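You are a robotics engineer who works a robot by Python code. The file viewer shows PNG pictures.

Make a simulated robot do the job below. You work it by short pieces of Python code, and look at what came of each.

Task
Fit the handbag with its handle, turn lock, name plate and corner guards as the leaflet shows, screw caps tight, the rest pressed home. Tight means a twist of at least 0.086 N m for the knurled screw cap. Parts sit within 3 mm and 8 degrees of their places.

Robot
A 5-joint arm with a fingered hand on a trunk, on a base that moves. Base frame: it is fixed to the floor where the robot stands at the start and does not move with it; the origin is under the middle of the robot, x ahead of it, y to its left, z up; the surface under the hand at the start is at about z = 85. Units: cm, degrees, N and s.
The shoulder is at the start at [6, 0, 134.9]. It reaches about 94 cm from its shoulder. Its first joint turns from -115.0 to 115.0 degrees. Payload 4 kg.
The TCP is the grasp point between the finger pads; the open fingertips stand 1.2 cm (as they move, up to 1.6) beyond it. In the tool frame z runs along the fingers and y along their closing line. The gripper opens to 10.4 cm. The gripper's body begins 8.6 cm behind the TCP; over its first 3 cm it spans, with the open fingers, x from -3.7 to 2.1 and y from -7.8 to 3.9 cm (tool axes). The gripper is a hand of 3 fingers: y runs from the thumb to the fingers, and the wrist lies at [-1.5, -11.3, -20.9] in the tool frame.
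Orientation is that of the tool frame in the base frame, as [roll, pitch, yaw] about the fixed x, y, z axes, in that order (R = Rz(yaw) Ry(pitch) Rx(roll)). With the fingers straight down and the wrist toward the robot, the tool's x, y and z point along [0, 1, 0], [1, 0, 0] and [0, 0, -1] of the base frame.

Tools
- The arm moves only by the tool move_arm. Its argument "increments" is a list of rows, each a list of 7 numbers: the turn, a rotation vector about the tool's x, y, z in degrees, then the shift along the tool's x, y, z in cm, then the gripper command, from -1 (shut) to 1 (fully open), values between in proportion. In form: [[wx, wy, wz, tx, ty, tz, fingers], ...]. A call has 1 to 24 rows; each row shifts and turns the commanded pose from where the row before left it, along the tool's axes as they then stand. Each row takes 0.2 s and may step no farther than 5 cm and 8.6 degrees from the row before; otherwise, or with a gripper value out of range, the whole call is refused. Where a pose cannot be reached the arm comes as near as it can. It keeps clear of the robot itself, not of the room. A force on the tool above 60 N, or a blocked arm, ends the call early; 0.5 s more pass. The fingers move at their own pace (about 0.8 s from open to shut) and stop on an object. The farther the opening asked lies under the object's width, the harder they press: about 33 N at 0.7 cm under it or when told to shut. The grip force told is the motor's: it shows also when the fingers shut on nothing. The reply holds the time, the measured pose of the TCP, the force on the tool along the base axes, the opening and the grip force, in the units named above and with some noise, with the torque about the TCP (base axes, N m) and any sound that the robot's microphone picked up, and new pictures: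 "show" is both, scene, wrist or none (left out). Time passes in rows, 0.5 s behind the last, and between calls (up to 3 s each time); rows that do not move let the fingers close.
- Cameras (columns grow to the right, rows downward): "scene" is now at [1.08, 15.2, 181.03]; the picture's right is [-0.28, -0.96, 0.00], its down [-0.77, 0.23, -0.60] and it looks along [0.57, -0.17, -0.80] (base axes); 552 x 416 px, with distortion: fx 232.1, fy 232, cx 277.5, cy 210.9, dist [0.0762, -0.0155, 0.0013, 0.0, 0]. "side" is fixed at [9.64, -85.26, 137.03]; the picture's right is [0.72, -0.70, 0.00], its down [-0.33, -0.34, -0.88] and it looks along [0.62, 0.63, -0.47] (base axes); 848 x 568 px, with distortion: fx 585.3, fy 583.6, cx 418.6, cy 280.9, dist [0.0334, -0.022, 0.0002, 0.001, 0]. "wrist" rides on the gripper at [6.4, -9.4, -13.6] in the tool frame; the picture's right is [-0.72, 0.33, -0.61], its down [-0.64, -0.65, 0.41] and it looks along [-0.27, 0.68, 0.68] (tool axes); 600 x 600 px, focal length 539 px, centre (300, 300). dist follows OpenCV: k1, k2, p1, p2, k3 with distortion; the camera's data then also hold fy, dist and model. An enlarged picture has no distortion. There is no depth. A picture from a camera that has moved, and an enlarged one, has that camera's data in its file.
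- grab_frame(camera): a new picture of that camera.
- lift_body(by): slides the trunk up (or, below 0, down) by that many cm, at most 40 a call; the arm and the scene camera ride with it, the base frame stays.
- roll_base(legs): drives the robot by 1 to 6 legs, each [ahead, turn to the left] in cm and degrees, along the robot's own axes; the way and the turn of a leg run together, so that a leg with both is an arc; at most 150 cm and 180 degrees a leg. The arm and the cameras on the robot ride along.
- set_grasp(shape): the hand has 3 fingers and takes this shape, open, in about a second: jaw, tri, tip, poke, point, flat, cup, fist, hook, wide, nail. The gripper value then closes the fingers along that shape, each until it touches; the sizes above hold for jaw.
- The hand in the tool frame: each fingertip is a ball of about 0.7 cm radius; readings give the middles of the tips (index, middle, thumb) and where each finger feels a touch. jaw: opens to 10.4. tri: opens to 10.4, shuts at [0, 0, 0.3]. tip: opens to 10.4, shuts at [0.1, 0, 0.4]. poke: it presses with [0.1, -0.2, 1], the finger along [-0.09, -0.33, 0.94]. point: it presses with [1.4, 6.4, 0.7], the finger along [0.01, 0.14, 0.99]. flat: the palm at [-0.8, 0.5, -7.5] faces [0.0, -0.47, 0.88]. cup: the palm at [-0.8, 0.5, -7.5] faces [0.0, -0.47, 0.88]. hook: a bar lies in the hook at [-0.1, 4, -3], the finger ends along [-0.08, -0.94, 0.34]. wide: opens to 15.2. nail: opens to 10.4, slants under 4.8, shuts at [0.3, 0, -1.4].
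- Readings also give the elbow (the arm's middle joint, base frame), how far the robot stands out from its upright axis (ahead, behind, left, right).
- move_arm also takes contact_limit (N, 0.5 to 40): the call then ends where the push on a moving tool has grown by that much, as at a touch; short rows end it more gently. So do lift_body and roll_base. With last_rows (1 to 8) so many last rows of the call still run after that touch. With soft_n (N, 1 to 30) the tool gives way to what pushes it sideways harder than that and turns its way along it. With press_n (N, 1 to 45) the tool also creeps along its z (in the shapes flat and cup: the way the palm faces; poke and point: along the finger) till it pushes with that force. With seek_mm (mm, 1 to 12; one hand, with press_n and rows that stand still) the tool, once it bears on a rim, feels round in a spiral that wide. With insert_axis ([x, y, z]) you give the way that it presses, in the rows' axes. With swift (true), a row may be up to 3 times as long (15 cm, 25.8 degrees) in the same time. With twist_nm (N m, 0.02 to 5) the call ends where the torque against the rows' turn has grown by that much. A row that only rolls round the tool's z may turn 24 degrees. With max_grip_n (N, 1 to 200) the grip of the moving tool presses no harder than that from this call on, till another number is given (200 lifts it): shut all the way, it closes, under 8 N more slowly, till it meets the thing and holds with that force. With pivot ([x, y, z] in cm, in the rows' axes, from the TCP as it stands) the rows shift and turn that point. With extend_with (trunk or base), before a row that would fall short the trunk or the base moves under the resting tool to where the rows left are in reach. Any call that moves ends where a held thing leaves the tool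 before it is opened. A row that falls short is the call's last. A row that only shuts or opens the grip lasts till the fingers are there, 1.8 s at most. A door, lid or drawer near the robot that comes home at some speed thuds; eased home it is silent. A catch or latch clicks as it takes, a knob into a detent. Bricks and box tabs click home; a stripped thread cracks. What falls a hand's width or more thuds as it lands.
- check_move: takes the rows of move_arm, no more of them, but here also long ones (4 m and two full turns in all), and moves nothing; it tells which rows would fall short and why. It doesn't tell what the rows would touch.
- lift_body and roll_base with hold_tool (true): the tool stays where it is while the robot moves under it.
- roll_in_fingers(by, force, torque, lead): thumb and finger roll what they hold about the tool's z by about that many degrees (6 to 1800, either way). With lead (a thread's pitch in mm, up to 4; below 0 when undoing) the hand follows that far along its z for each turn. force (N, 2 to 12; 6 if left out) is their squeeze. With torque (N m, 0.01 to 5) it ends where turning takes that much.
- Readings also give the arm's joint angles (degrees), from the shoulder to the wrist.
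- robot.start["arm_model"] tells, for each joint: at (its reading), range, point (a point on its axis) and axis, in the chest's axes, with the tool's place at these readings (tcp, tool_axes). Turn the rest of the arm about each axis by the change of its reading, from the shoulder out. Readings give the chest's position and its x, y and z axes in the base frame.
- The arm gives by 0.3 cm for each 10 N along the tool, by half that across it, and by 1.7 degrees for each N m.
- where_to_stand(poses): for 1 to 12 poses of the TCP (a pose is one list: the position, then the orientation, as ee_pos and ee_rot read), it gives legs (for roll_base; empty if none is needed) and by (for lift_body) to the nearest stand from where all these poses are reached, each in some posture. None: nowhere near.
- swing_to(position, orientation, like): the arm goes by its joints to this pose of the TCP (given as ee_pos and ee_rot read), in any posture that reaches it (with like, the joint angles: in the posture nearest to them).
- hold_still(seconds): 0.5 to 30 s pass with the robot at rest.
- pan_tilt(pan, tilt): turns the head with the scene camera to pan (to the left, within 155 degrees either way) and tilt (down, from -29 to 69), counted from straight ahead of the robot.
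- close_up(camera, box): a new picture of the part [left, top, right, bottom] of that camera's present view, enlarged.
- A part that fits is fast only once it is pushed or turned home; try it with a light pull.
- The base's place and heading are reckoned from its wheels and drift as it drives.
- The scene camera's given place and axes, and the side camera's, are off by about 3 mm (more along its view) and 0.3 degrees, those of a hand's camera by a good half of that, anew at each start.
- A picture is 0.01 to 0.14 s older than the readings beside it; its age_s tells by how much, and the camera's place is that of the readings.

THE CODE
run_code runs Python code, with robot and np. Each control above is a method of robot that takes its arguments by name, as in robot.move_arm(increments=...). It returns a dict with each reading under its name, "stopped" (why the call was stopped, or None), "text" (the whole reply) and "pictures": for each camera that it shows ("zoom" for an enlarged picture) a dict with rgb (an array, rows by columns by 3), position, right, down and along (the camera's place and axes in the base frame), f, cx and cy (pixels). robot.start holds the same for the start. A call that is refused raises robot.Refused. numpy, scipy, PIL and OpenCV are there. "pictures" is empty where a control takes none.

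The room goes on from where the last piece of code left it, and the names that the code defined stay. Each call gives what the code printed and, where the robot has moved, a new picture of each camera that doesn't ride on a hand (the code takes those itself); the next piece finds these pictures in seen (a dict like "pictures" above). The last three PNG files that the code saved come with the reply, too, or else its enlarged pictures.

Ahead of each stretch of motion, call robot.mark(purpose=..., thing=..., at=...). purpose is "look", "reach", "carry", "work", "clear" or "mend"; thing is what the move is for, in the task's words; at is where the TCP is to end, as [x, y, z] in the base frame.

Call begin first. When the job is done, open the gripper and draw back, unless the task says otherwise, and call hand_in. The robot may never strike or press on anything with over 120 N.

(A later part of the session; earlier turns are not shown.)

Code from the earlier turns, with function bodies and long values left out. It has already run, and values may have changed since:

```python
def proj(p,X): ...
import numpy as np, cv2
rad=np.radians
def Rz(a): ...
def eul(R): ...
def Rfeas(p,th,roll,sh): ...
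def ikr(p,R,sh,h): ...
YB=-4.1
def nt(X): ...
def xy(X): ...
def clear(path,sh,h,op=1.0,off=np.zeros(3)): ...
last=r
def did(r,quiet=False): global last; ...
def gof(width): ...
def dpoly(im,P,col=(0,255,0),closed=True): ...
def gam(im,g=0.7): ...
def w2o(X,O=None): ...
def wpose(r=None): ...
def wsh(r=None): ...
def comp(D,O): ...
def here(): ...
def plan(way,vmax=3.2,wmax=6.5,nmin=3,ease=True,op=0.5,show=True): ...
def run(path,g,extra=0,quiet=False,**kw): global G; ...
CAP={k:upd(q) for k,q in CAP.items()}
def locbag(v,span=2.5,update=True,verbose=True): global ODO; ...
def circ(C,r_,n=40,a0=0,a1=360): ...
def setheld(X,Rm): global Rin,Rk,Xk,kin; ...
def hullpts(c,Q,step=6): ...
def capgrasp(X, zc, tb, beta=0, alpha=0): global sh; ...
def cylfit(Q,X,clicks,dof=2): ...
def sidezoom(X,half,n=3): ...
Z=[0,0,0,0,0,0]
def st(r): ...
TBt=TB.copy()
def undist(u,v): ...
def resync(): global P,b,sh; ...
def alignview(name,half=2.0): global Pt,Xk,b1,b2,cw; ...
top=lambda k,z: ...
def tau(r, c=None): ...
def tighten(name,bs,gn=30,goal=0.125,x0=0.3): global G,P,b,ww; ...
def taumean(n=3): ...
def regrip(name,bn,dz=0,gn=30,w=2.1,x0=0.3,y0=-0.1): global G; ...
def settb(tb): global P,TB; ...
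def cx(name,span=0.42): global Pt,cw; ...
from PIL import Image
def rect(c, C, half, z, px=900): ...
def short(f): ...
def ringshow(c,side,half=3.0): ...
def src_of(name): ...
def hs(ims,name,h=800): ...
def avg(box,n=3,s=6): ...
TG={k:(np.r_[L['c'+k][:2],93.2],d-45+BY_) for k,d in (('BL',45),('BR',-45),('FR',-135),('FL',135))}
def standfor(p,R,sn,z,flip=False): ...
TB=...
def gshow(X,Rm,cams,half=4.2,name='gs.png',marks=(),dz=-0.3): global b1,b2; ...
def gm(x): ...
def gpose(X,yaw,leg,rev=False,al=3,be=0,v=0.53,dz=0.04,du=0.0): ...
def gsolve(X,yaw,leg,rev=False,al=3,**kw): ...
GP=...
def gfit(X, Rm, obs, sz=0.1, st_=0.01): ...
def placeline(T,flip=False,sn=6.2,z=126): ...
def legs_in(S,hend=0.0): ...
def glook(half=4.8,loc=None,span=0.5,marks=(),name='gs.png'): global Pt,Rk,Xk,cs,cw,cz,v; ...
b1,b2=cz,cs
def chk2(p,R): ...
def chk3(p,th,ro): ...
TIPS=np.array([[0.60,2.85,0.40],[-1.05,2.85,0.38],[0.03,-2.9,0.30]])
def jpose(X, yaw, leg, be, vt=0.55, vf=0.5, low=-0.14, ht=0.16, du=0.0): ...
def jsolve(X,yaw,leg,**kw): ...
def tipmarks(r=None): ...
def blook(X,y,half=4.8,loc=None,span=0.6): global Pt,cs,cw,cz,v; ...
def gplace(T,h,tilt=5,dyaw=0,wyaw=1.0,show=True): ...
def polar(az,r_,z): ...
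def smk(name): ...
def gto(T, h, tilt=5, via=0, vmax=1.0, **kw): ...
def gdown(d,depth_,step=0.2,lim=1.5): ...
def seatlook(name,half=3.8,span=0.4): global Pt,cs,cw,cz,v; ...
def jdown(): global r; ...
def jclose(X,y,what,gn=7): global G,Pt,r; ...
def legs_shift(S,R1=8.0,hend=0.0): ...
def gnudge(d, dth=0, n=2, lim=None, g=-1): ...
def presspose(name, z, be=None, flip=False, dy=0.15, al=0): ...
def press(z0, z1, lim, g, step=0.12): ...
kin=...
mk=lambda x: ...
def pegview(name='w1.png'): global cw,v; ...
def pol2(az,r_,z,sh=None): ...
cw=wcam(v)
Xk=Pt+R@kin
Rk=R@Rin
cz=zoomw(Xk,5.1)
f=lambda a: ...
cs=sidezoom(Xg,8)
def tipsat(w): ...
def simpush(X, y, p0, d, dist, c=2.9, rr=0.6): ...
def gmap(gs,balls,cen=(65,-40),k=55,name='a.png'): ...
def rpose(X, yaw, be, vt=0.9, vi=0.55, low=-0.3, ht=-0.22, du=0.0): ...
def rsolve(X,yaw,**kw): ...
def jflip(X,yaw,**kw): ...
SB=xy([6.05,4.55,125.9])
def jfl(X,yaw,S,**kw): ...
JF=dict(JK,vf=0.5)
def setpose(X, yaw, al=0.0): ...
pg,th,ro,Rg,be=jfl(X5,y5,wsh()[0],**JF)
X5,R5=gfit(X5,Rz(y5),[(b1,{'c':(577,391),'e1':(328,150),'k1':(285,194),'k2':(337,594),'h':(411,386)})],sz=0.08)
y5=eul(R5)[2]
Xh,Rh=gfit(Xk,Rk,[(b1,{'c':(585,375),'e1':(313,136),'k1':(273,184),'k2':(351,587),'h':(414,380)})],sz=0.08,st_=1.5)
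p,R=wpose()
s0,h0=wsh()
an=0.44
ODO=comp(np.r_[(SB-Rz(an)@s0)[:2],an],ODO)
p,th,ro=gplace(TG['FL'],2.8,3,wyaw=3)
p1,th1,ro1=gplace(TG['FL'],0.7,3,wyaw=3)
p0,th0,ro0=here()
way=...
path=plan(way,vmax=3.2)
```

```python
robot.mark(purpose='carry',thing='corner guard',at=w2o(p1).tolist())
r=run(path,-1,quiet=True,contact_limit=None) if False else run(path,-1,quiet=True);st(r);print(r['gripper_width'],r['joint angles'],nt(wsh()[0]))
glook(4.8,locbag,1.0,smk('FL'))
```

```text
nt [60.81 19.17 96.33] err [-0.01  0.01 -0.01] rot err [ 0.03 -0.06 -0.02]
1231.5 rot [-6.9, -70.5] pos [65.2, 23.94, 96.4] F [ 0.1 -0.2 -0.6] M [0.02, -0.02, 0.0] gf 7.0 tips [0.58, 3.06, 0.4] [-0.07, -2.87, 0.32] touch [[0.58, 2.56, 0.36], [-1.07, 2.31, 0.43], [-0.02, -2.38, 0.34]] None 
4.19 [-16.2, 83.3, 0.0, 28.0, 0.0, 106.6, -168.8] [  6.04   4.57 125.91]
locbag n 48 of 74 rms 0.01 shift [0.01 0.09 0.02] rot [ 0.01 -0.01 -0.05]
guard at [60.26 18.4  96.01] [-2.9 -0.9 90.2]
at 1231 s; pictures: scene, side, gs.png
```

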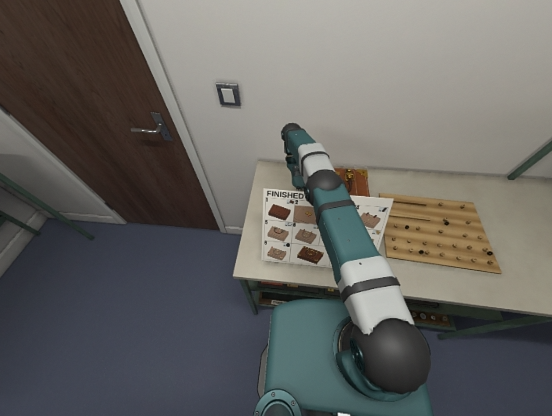

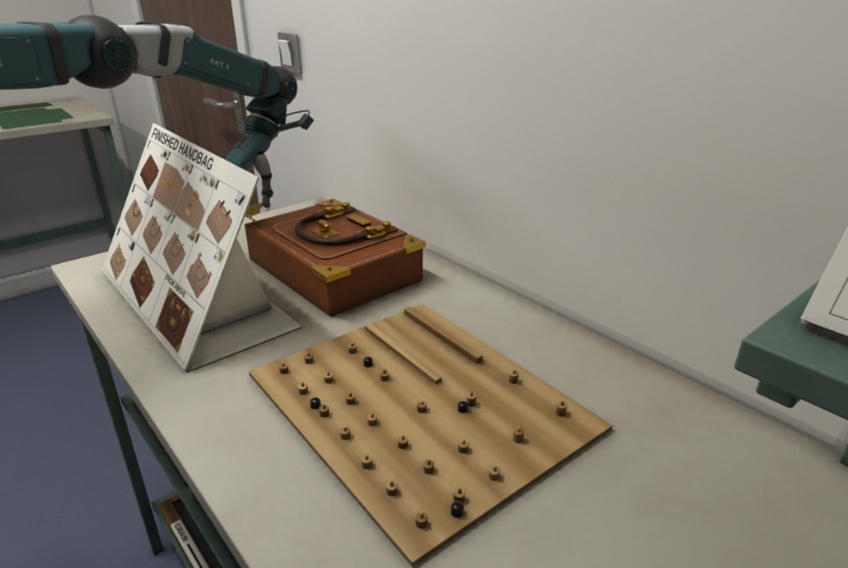

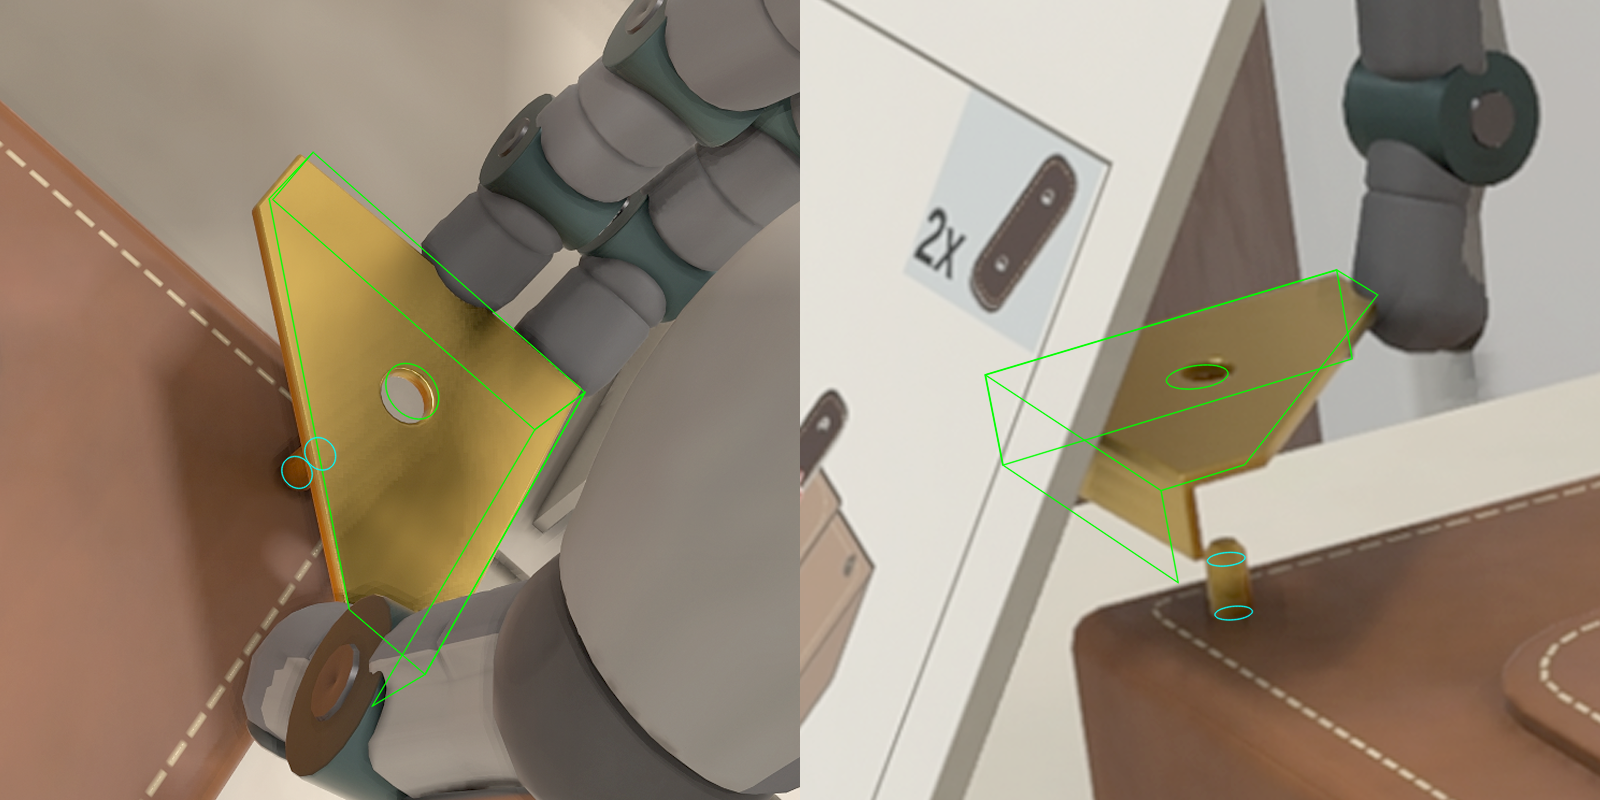

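```python
Xh,Rh=gfit(Xk,Rk,[(b1,{'c':(583,394),'e1':(300,157),'k1':(259,206),'h':(409,395)}),(b2,{'e1':(386,479),'e1b':(398,558),'k1':(462,455),'h':(406,371),'e2':(537,275)})],sz=0.2,st_=4)
setheld(Xh,Rh);print(kin,eul(Rh)-[0,0,YB],nt(TG['FL'][0]),TG['FL'][1]-YB)
p,R=wpose();print(((p+np.array(last['fingertips'])@R.T-Xh)@Rh).round(2))
for tl in (3,4):
    p1,th1,ro1=gplace(TG['FL'],0.7,tl,wyaw=3);print(clear([(p1,Rfeas(p1,th1,ro1,wsh()[0]))],*wsh(),0.5))
gshow(Xh,Rh,[cz,cs],4.8,marks=smk('FL'))
```

```text
gfit [-0.02 -0.05  0.02 -0.01 -0.01  0.02 -0.01  0.05 -0.04 -0.02 -0.02  0.15  0.03 -0.02  0.01  0.01 -0.   -0.02] moved [0.14 0.02 0.01] rot [-0.66  2.    2.5 ] -> [60.4  18.42 96.03]
[0.73 0.53 0.42] [-0.88 -0.29 92.67] [60.26 18.29 93.2 ] 90.28472713521569
[[-0.09  2.54  0.03]
 [ 1.59  2.55 -0.17]
 [ 1.13 -3.3  -0.1 ]]
left over [-1.1 -0.4  0.1] th -35.9 roll -165.8 D 68.6 guard euler [-3.3  0.9  0.1]
{'fore': 5.1, 'upper': 12.6, 'hand': 10.8, 'cam': 18.7, 'tip': 15.0, 'fing': 10.7}
left over [-1.  -0.3  0.1] th -34.9 roll -165.8 D 68.2 guard euler [-4.3  0.6  0.1]
{'fore': 5.7, 'upper': 13.5, 'hand': 10.6, 'cam': 18.4, 'tip': 15.0, 'fing': 10.6}
at 1231 s; pictures: gs.png
```

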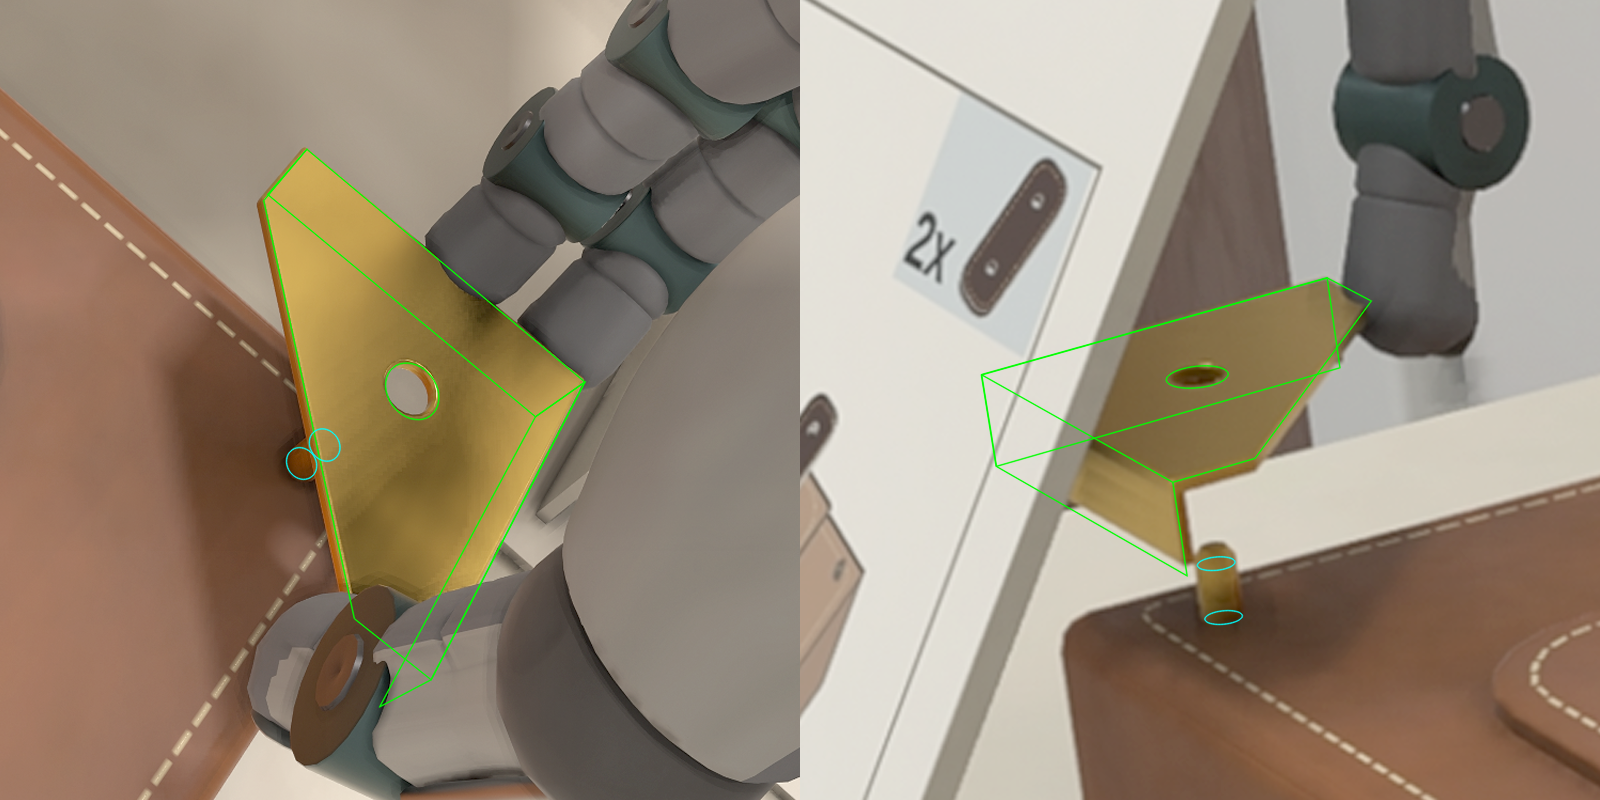

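```python
r=gto(TG['FL'],1.25,3,contact_limit=2)
glook(4.8,locbag,0.4,smk('FL'))
```

```text
left over [-1.1 -0.4  0.1] th -35.9 roll -165.8 D 68.6 guard euler [-3.3  0.9  0.1]
  nt [60.76 19.18 94.78] err [0.06 0.05 0.01] rot err [ 0.09 -0.28 -0.05]
1232.7 rot [-8.1, -73.2] pos [65.12, 23.83, 94.77] F [-0.1  0.  -1. ] M [-0.01, -0.02, 0.01] gf 7.0 tips [0.58, 3.06, 0.4] [-0.07, -2.87, 0.32] touch [[0.66, 2.49, 0.38], [-1.08, 2.31, 0.38], [-0.05, -2.35, 0.29]] None 
4.19
locbag n 42 of 64 rms 0.009 shift [0.05 0.   0.03] rot [ 0.   -0.01 -0.01]
guard at [60.37 18.35 94.48] [-3.6  0.8 90.3]
at 1233 s; pictures: scene, side, gs.png
```

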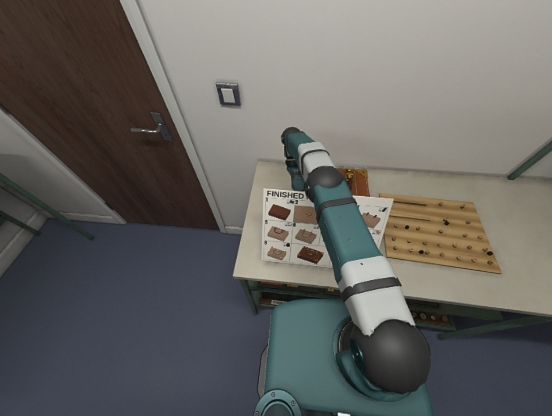

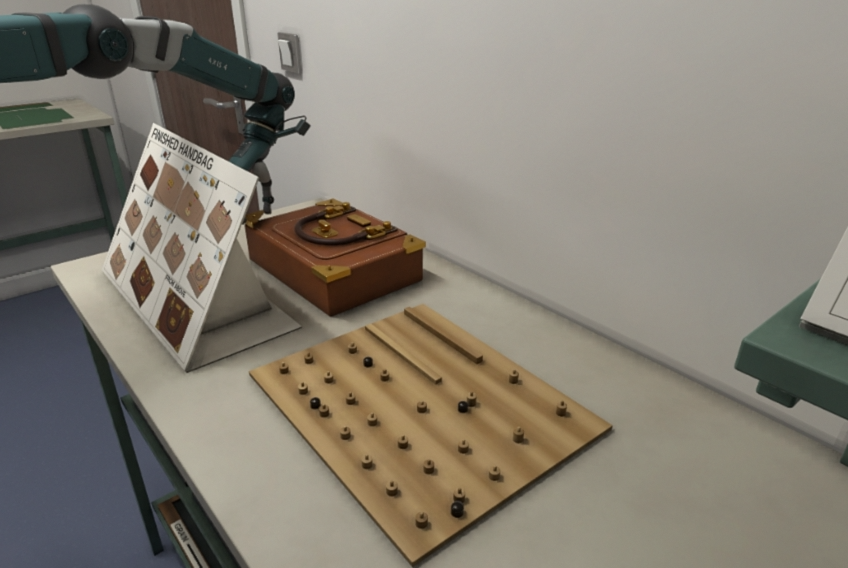

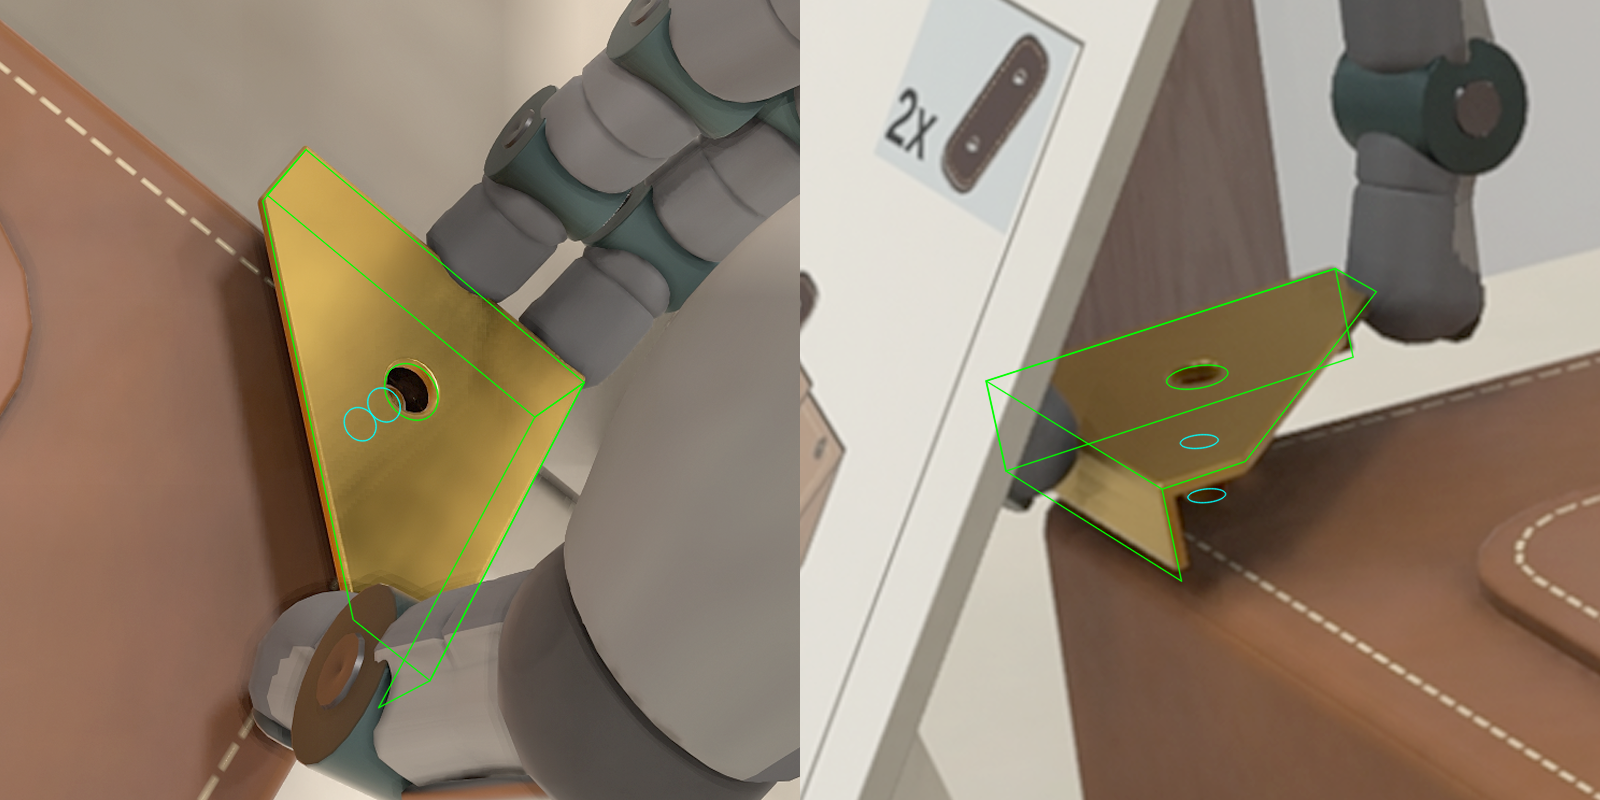

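```python
r=gdown(xy([-0.21,-0.01,0]),1.05,step=0.17)
glook(4.8,locbag,0.3,smk('FL'))
```

```text
STOPPED stopped in row 8: the force on the tool changed by as much as was asked; the commanded pose now lies on the row's line, as far along as the tool got
  nt [60.64 19.15 94.08] err [ 0.04 -0.02  0.35] rot err [ 0.04  0.01 -0.11]
1234.7 rot [-8.1, -73.2] pos [64.93, 23.76, 94.08] F [-1.4 -0.4  0.3] M [-0.02, -0.01, -0.03] gf 7.4 tips [0.57, 2.78, 0.36] [-0.03, -2.68, 0.31] touch [[0.66, 2.45, 0.46], [-1.11, 2.3, 0.38], [-0.11, -2.33, 0.28]] stopped in row 8: the force on the tool changed by as much as was asked; the commanded pose now lies on the row's line, as far along as the tool got 
4.07
locbag n 41 of 63 rms 0.009 shift [-0.01 -0.05  0.03] rot [ 0.   -0.01 -0.04]
guard at [60.2  18.26 93.78] [-3.6  0.8 90.3]
at 1235 s; pictures: scene, side, gs.png
```

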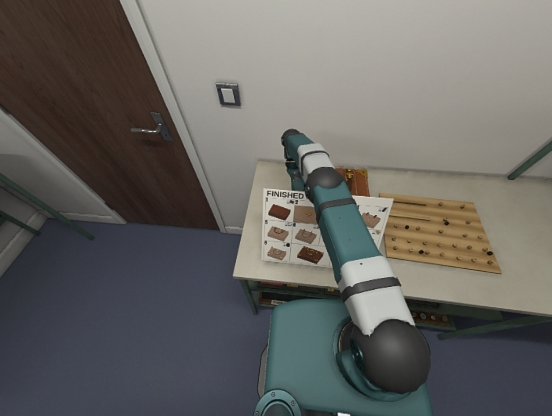

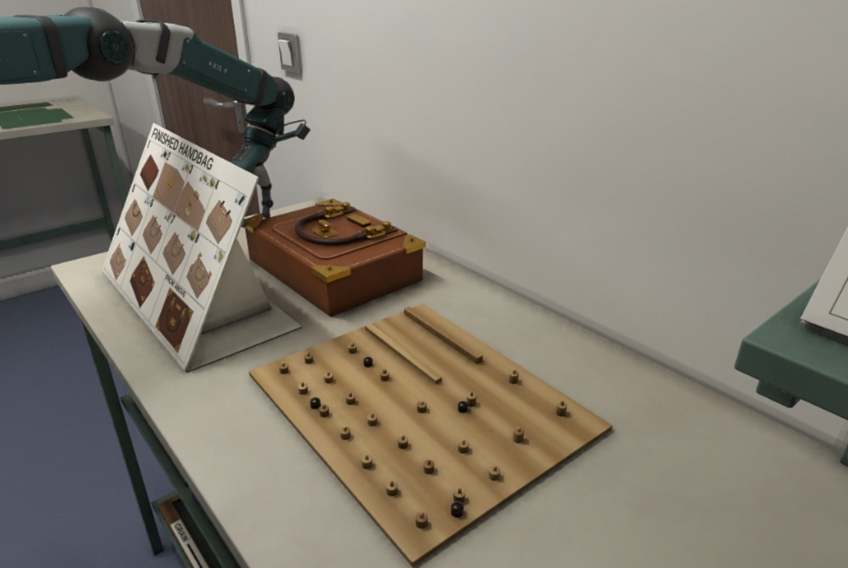

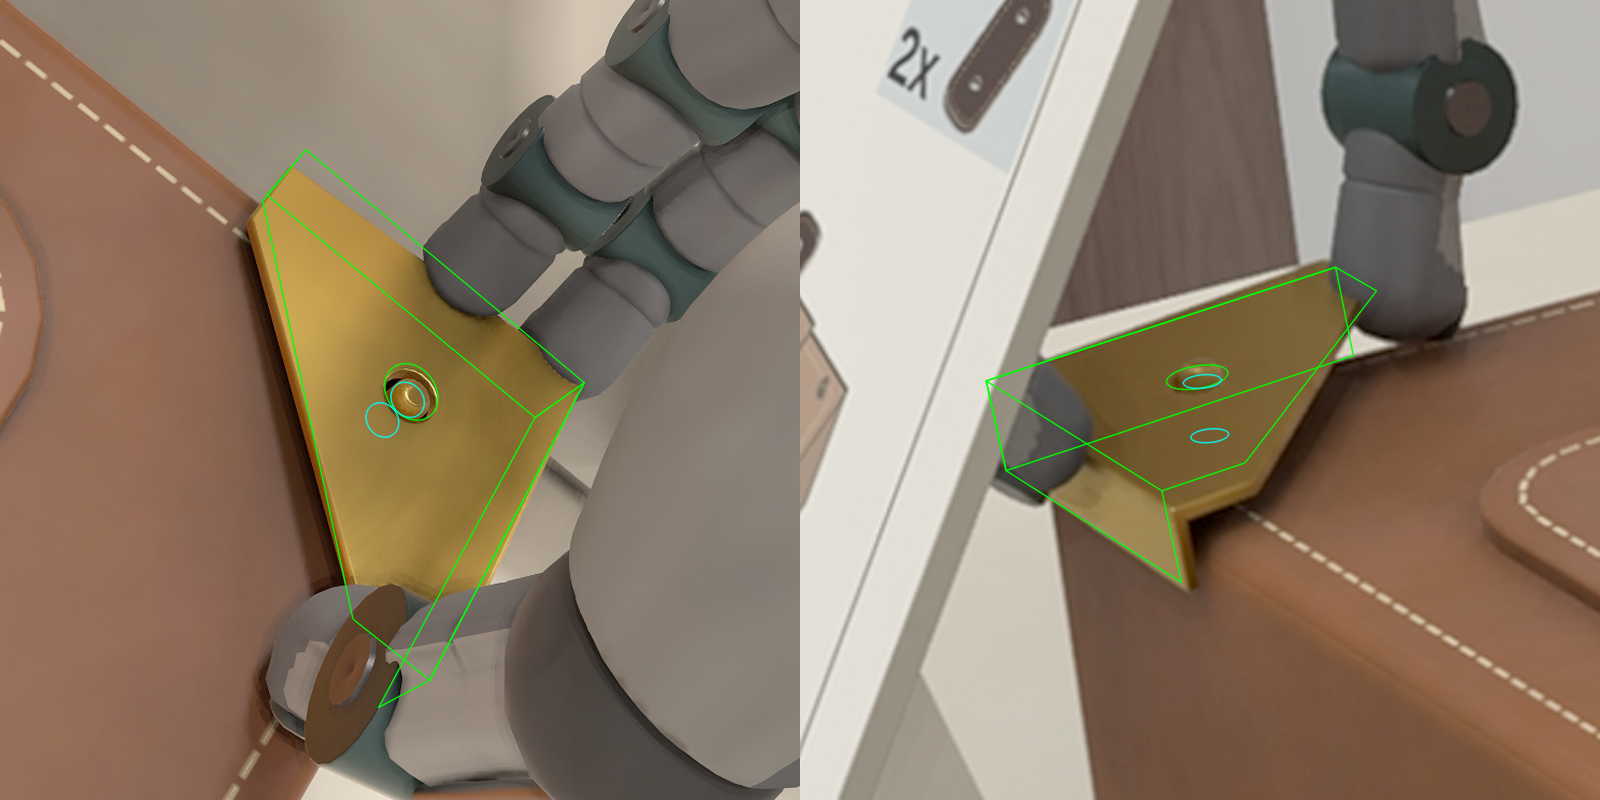

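```python
Xh,Rh=gfit(Xk,Rk,[(b1,{'e1':(294,167),'k1':(252,215),'h':(411,395),'c':(580,386)}),(b2,{'e1':(372,510),'e1b':(390,590),'k1':(452,490),'h':(400,375),'e2':(526,260)})],sz=0.3,st_=8)
print(eul(Rh)-[0,0,YB]);T=TG['FL']
for k in ('cb','e1b','e2b','h'): print(k,((Xh+Rh@GP[k]-T[0])@Rz(T[1])-GP[k]*[1,1,0]).round(2))
gshow(Xh,Rh,[cz,cs],3.8,marks=smk('FL'))
Image.fromarray(gam(cw['rgb'],0.7)).resize((900,900)).save('w1.png')
```

```text
gfit [ 0.   -0.03  0.01  0.01 -0.01  0.03  0.02 -0.03 -0.01 -0.    0.02  0.1   0.01 -0.14 -0.03  0.09  0.03 -0.01] moved [ 0.02  0.05 -0.09] rot [ 2.57 -1.82  1.31] -> [60.22 18.31 93.69]
[-5.47 -1.78 91.62]
cb [ 0.02 -0.03 -0.8 ]
e1b [ 0.02 -0.14 -0.95]
e2b [ 0.11 -0.01 -0.36]
h [0.02 0.05 0.49]
at 1235 s; pictures: gs.png, w1.png
```

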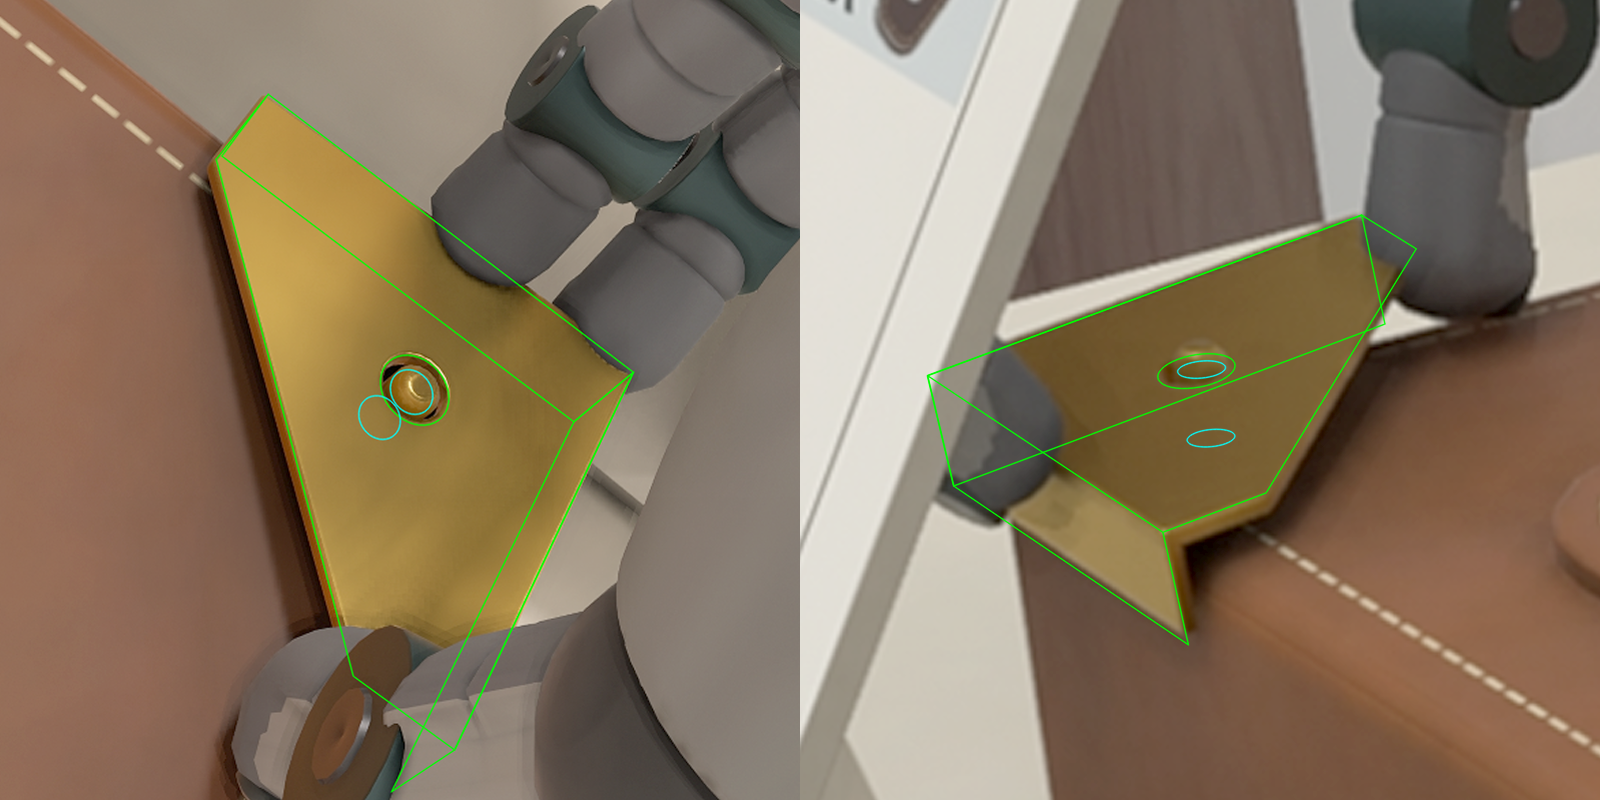

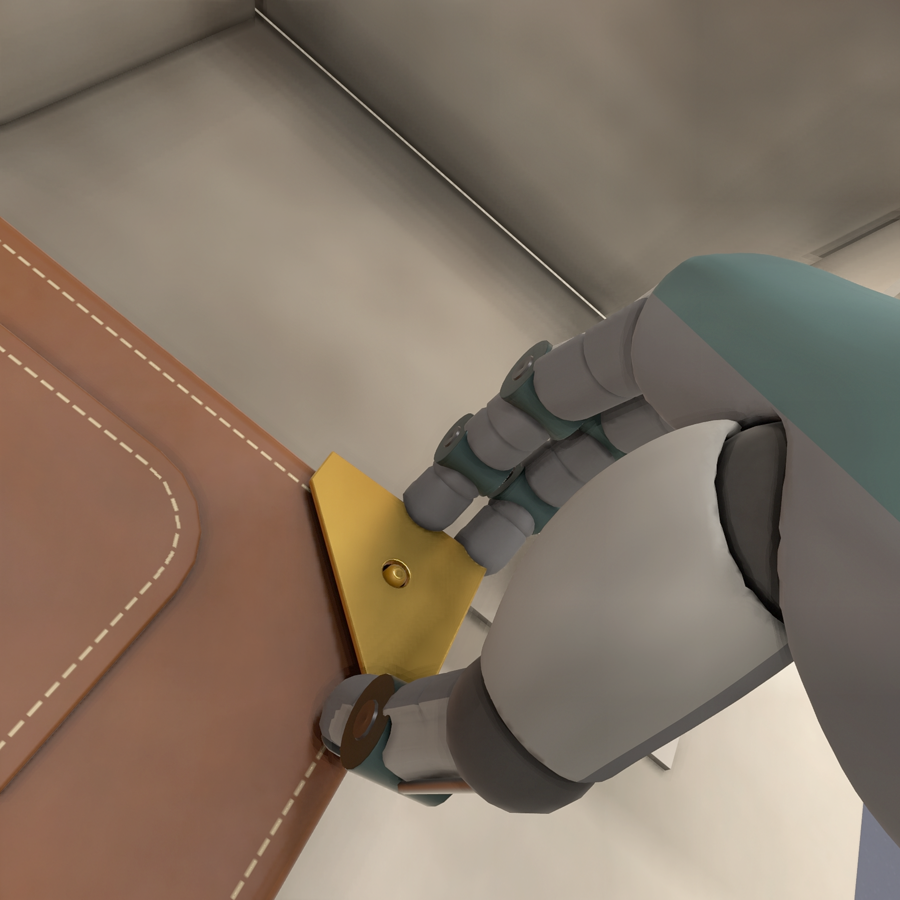

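```python
robot.mark(purpose='clear',thing='corner guard',at=w2o(wpose()[0]+[0,0,3]).tolist())
r=did(robot.move_arm(increments=[Z+[gof(4.8)],Z+[gof(5.5)]]),True);G=gof(5.5);st(r);print(r['gripper_width'])
seatlook('FL',span=0.2);ODOBAG=ODO.copy()
```

```text
1236.2 rot [-8.1, -73.2] pos [64.94, 23.78, 94.07] F [-0.2  0.2  0.3] M [-0.01, -0.02, 0.02] gf 0.1 tips [0.65, 3.35, 0.42] [0.04, -3.69, 0.3] touch None None 
5.38
locbag n 39 of 59 rms 0.009 shift [ 0.02 -0.05  0.03] rot [ 0.   -0.01 -0.02]
at 1236 s; pictures: scene, side, gs.png
```

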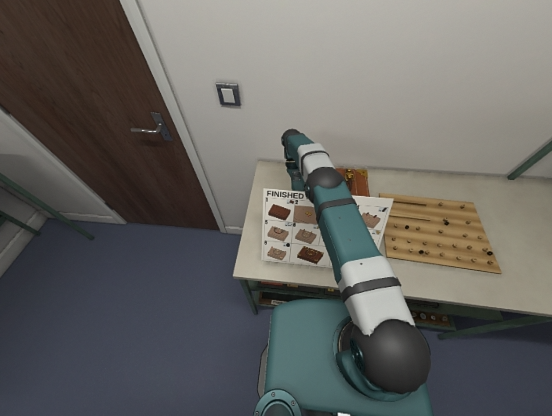

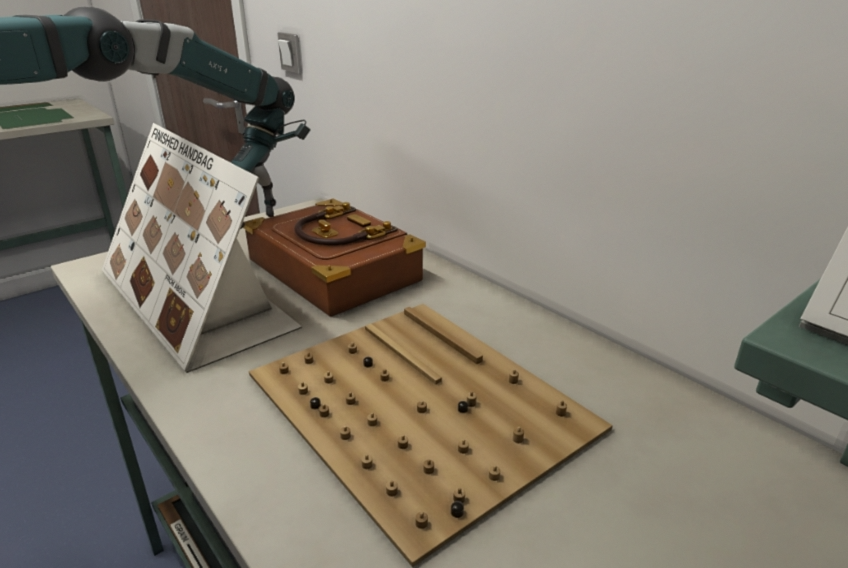

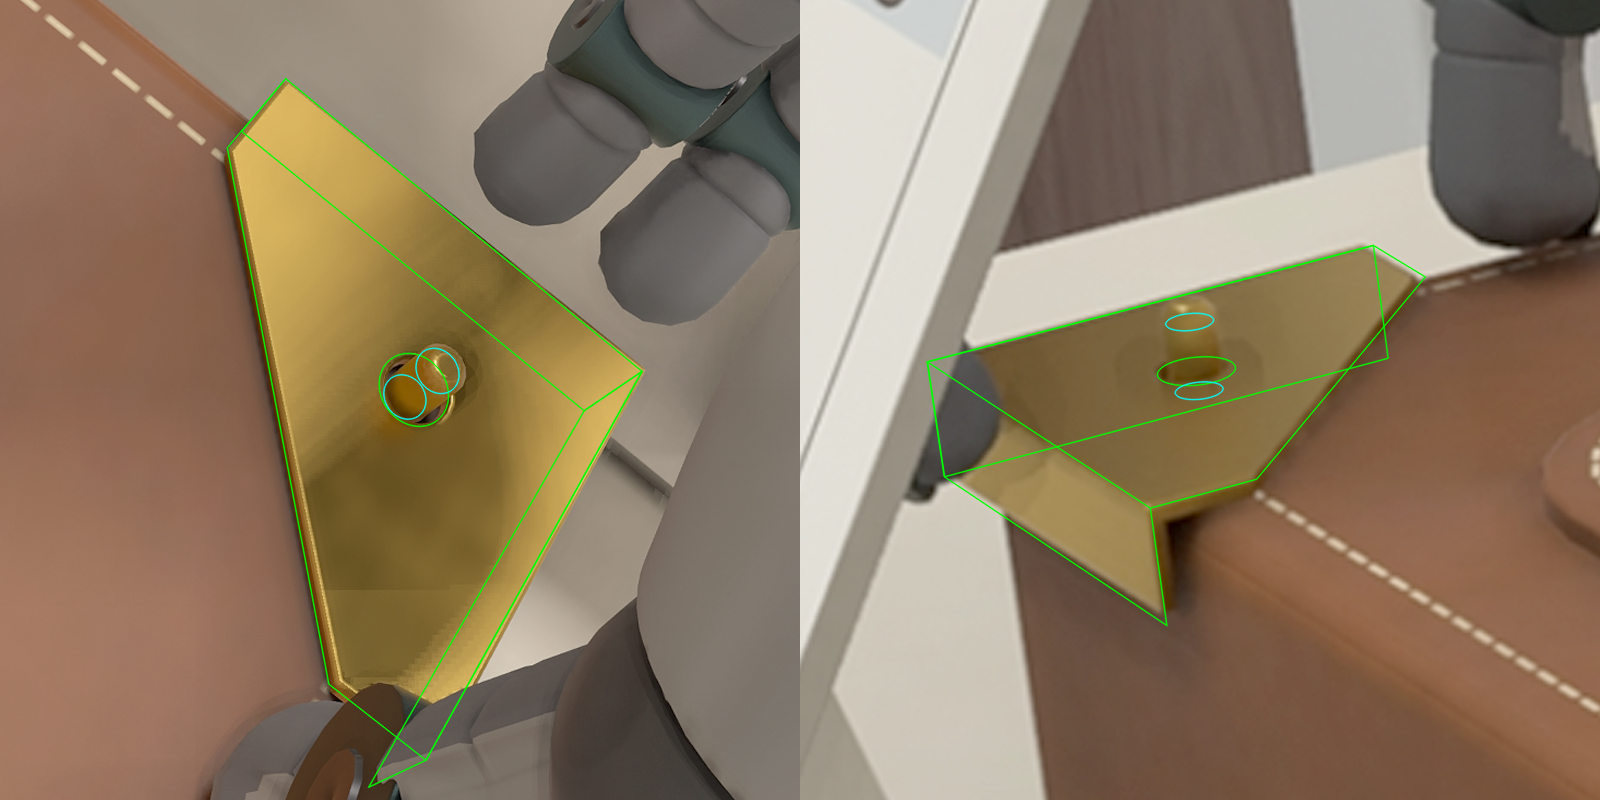

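```python
for n in ['pickview','alignview','cylfit','capmodel','settb','presspose','press','studQ','rows_of','rel','did']: print(src_of(n))
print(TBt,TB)
ims=[]
for k in ('b1','b2','b3','b4'):
    X=xy([CAP[k][0],CAP[k][1],86.2]);c=sidezoom(X,2.2);im=gam(c['rgb'],0.5)
    for z,r_ in ((85.63,0.7),(86.38,0.7)): dpoly(im,proj(c,circ(np.r_[X[:2],z],r_)))
    ims.append(im)
hs(ims,'w1.png',450)
```

```text
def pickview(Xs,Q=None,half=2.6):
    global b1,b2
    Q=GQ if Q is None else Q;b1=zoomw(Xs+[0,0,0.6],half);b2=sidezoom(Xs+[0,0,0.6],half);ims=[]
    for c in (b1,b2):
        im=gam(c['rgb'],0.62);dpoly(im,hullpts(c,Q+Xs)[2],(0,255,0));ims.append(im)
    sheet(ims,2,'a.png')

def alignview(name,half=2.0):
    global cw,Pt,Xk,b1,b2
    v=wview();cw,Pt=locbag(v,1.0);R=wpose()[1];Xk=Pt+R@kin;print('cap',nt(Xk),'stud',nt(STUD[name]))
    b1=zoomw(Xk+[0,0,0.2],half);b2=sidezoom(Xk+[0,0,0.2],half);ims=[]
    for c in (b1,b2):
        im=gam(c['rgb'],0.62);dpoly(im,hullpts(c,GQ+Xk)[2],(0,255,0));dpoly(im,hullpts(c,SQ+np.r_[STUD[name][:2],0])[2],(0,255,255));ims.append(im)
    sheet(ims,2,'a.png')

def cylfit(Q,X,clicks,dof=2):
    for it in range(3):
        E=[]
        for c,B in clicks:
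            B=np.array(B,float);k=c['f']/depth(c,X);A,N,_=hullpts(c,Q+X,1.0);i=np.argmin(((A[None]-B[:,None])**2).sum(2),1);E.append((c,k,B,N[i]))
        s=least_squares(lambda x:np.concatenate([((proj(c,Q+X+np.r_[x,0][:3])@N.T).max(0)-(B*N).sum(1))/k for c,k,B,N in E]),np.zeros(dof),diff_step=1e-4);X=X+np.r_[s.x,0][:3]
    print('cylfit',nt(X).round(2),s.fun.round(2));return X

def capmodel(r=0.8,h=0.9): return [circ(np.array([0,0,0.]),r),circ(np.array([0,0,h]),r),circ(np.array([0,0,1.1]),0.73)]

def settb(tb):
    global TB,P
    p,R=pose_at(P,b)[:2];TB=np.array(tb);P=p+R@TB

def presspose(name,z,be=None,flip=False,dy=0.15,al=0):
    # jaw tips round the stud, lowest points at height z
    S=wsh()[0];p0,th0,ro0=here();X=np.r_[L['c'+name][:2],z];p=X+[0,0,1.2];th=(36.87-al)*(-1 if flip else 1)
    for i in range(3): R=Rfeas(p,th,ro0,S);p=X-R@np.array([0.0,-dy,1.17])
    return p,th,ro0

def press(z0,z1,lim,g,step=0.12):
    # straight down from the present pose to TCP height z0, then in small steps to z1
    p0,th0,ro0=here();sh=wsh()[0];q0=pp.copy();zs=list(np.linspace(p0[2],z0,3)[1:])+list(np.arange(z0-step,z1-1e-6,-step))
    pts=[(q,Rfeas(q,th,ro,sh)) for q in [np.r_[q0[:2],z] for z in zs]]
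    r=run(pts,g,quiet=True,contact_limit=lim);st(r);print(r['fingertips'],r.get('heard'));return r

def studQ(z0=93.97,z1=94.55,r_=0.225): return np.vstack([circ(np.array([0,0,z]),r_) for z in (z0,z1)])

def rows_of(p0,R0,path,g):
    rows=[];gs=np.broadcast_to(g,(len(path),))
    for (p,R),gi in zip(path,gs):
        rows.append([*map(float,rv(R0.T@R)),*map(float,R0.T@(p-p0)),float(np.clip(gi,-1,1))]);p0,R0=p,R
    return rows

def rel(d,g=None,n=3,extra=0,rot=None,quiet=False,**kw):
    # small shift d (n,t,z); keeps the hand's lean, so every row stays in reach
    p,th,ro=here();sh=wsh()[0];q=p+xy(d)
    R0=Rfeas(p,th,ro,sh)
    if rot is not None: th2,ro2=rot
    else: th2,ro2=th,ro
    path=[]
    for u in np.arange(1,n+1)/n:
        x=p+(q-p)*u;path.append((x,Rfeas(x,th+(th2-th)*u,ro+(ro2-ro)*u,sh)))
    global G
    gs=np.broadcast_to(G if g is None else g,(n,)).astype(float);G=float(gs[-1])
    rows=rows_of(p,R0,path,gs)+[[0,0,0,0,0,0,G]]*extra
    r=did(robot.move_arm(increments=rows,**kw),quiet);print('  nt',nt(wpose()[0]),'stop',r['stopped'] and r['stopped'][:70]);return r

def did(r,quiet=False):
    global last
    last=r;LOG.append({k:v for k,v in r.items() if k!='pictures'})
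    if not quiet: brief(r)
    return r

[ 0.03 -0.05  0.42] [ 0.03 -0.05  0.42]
at 1236 s; pictures: w1.png
```

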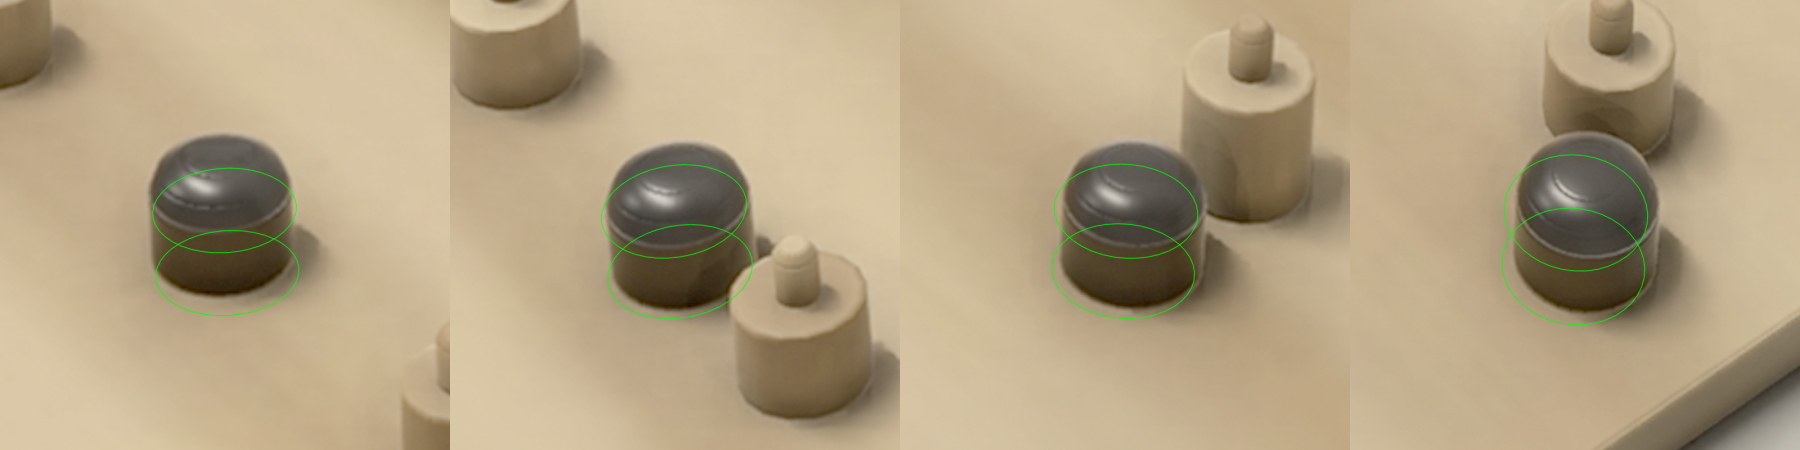

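```python
def bq(hd=0.45,r_=0.7): return np.vstack([circ(np.array([0,0,0.]),r_)]+[circ(np.array([0,0,0.75+hd*np.sin(a)]),r_*np.cos(a)) for a in rad(np.arange(0,90,12))])
BC={};ims=[]
CL={'b1':[(150,200),(155,262),(222,295),(293,255),(290,190)],'b2':[(157,210),(162,272),(222,308),(301,215)],'b3':[(163,205),(162,262),(232,307),(305,262),(307,205)],'b4':[(168,195),(166,252),(238,311),(307,262),(308,200)]}
TOP={'b1':(222,134),'b2':(232,142),'b3':(235,142),'b4':(238,131)}
for k in ('b1','b2','b3','b4'):
    X=xy([CAP[k][0],CAP[k][1],86.2]);c=sidezoom(X,2.2);X[2]=85.63
    X=cylfit(bq(),X,[(c,np.array(CL[k])*800/450)]);BC[k]=X
    print([ (hd,round(proj(c,bq(hd)+X)[:,1].min()*450/800-TOP[k][1],1)) for hd in (0.35,0.4,0.45,0.5,0.55)])
    im=gam(c['rgb'],0.5);dpoly(im,hullpts(c,bq()+X)[2],(0,255,0));ims.append(im)
hs(ims,'w1.png',450)
p3,th3,ro3,y=capgrasp(BC['b3'],6.5,TBt,-10);print(y,th3,ro3)
p0,th0,ro0=here()
way=[(p0+[0,0,3.2],th0,ro0),(xy([60.7,13,100]),th0,ro0),(xy([60.3,-6,100.3]),th0+2,ro0+4),(xy([59.5,-18,100.5]),-22,-128),(xy([59,-30,100]),6,-62),(p3+xy([0,2,3]),th3-4,ro3-12),(p3,th3,ro3)]
path=plan(way,vmax=3.6,wmax=7.5)
```

```text
cylfit [ 55.8  -25.57  85.63] [ 0.01  0.02 -0.01  0.01  0.02]
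[(0.35, np.float64(4.3)), (0.4, np.float64(1.8)), (0.45, np.float64(-0.7)), (0.5, np.float64(-3.8)), (0.55, np.float64(-6.9))]
cylfit [ 44.97 -28.63  85.63] [ 0.01 -0.    0.    0.01]
[(0.35, np.float64(5.2)), (0.4, np.float64(2.8)), (0.45, np.float64(0.4)), (0.5, np.float64(-1.9)), (0.55, np.float64(-4.7))]
cylfit [ 59.55 -41.77  85.63] [-0.01  0.    0.   -0.01  0.  ]
[(0.35, np.float64(3.6)), (0.4, np.float64(1.2)), (0.45, np.float64(-1.1)), (0.5, np.float64(-3.5)), (0.55, np.float64(-6.2))]
cylfit [ 47.52 -53.36  85.63] [ 0.01  0.01  0.   -0.    0.02]
[(0.35, np.float64(5.6)), (0.4, np.float64(4.1)), (0.45, np.float64(2.7)), (0.5, np.float64(0.7)), (0.55, np.float64(-1.5))]
-56.03398451889804 38.14015355064334 16.330754092471174
rows 48 clear {'fore': 6.3, 'upper': 13.8, 'hand': 8.6, 'cam': 12.9, 'tip': 11.7, 'fing': 8.0} qmin [ -16.   58.   36.    4. -166.   60.] qmax [ 43.8  79.4  74.4 100.7  16.3  68.3]
at 1236 s; pictures: w1.png
```

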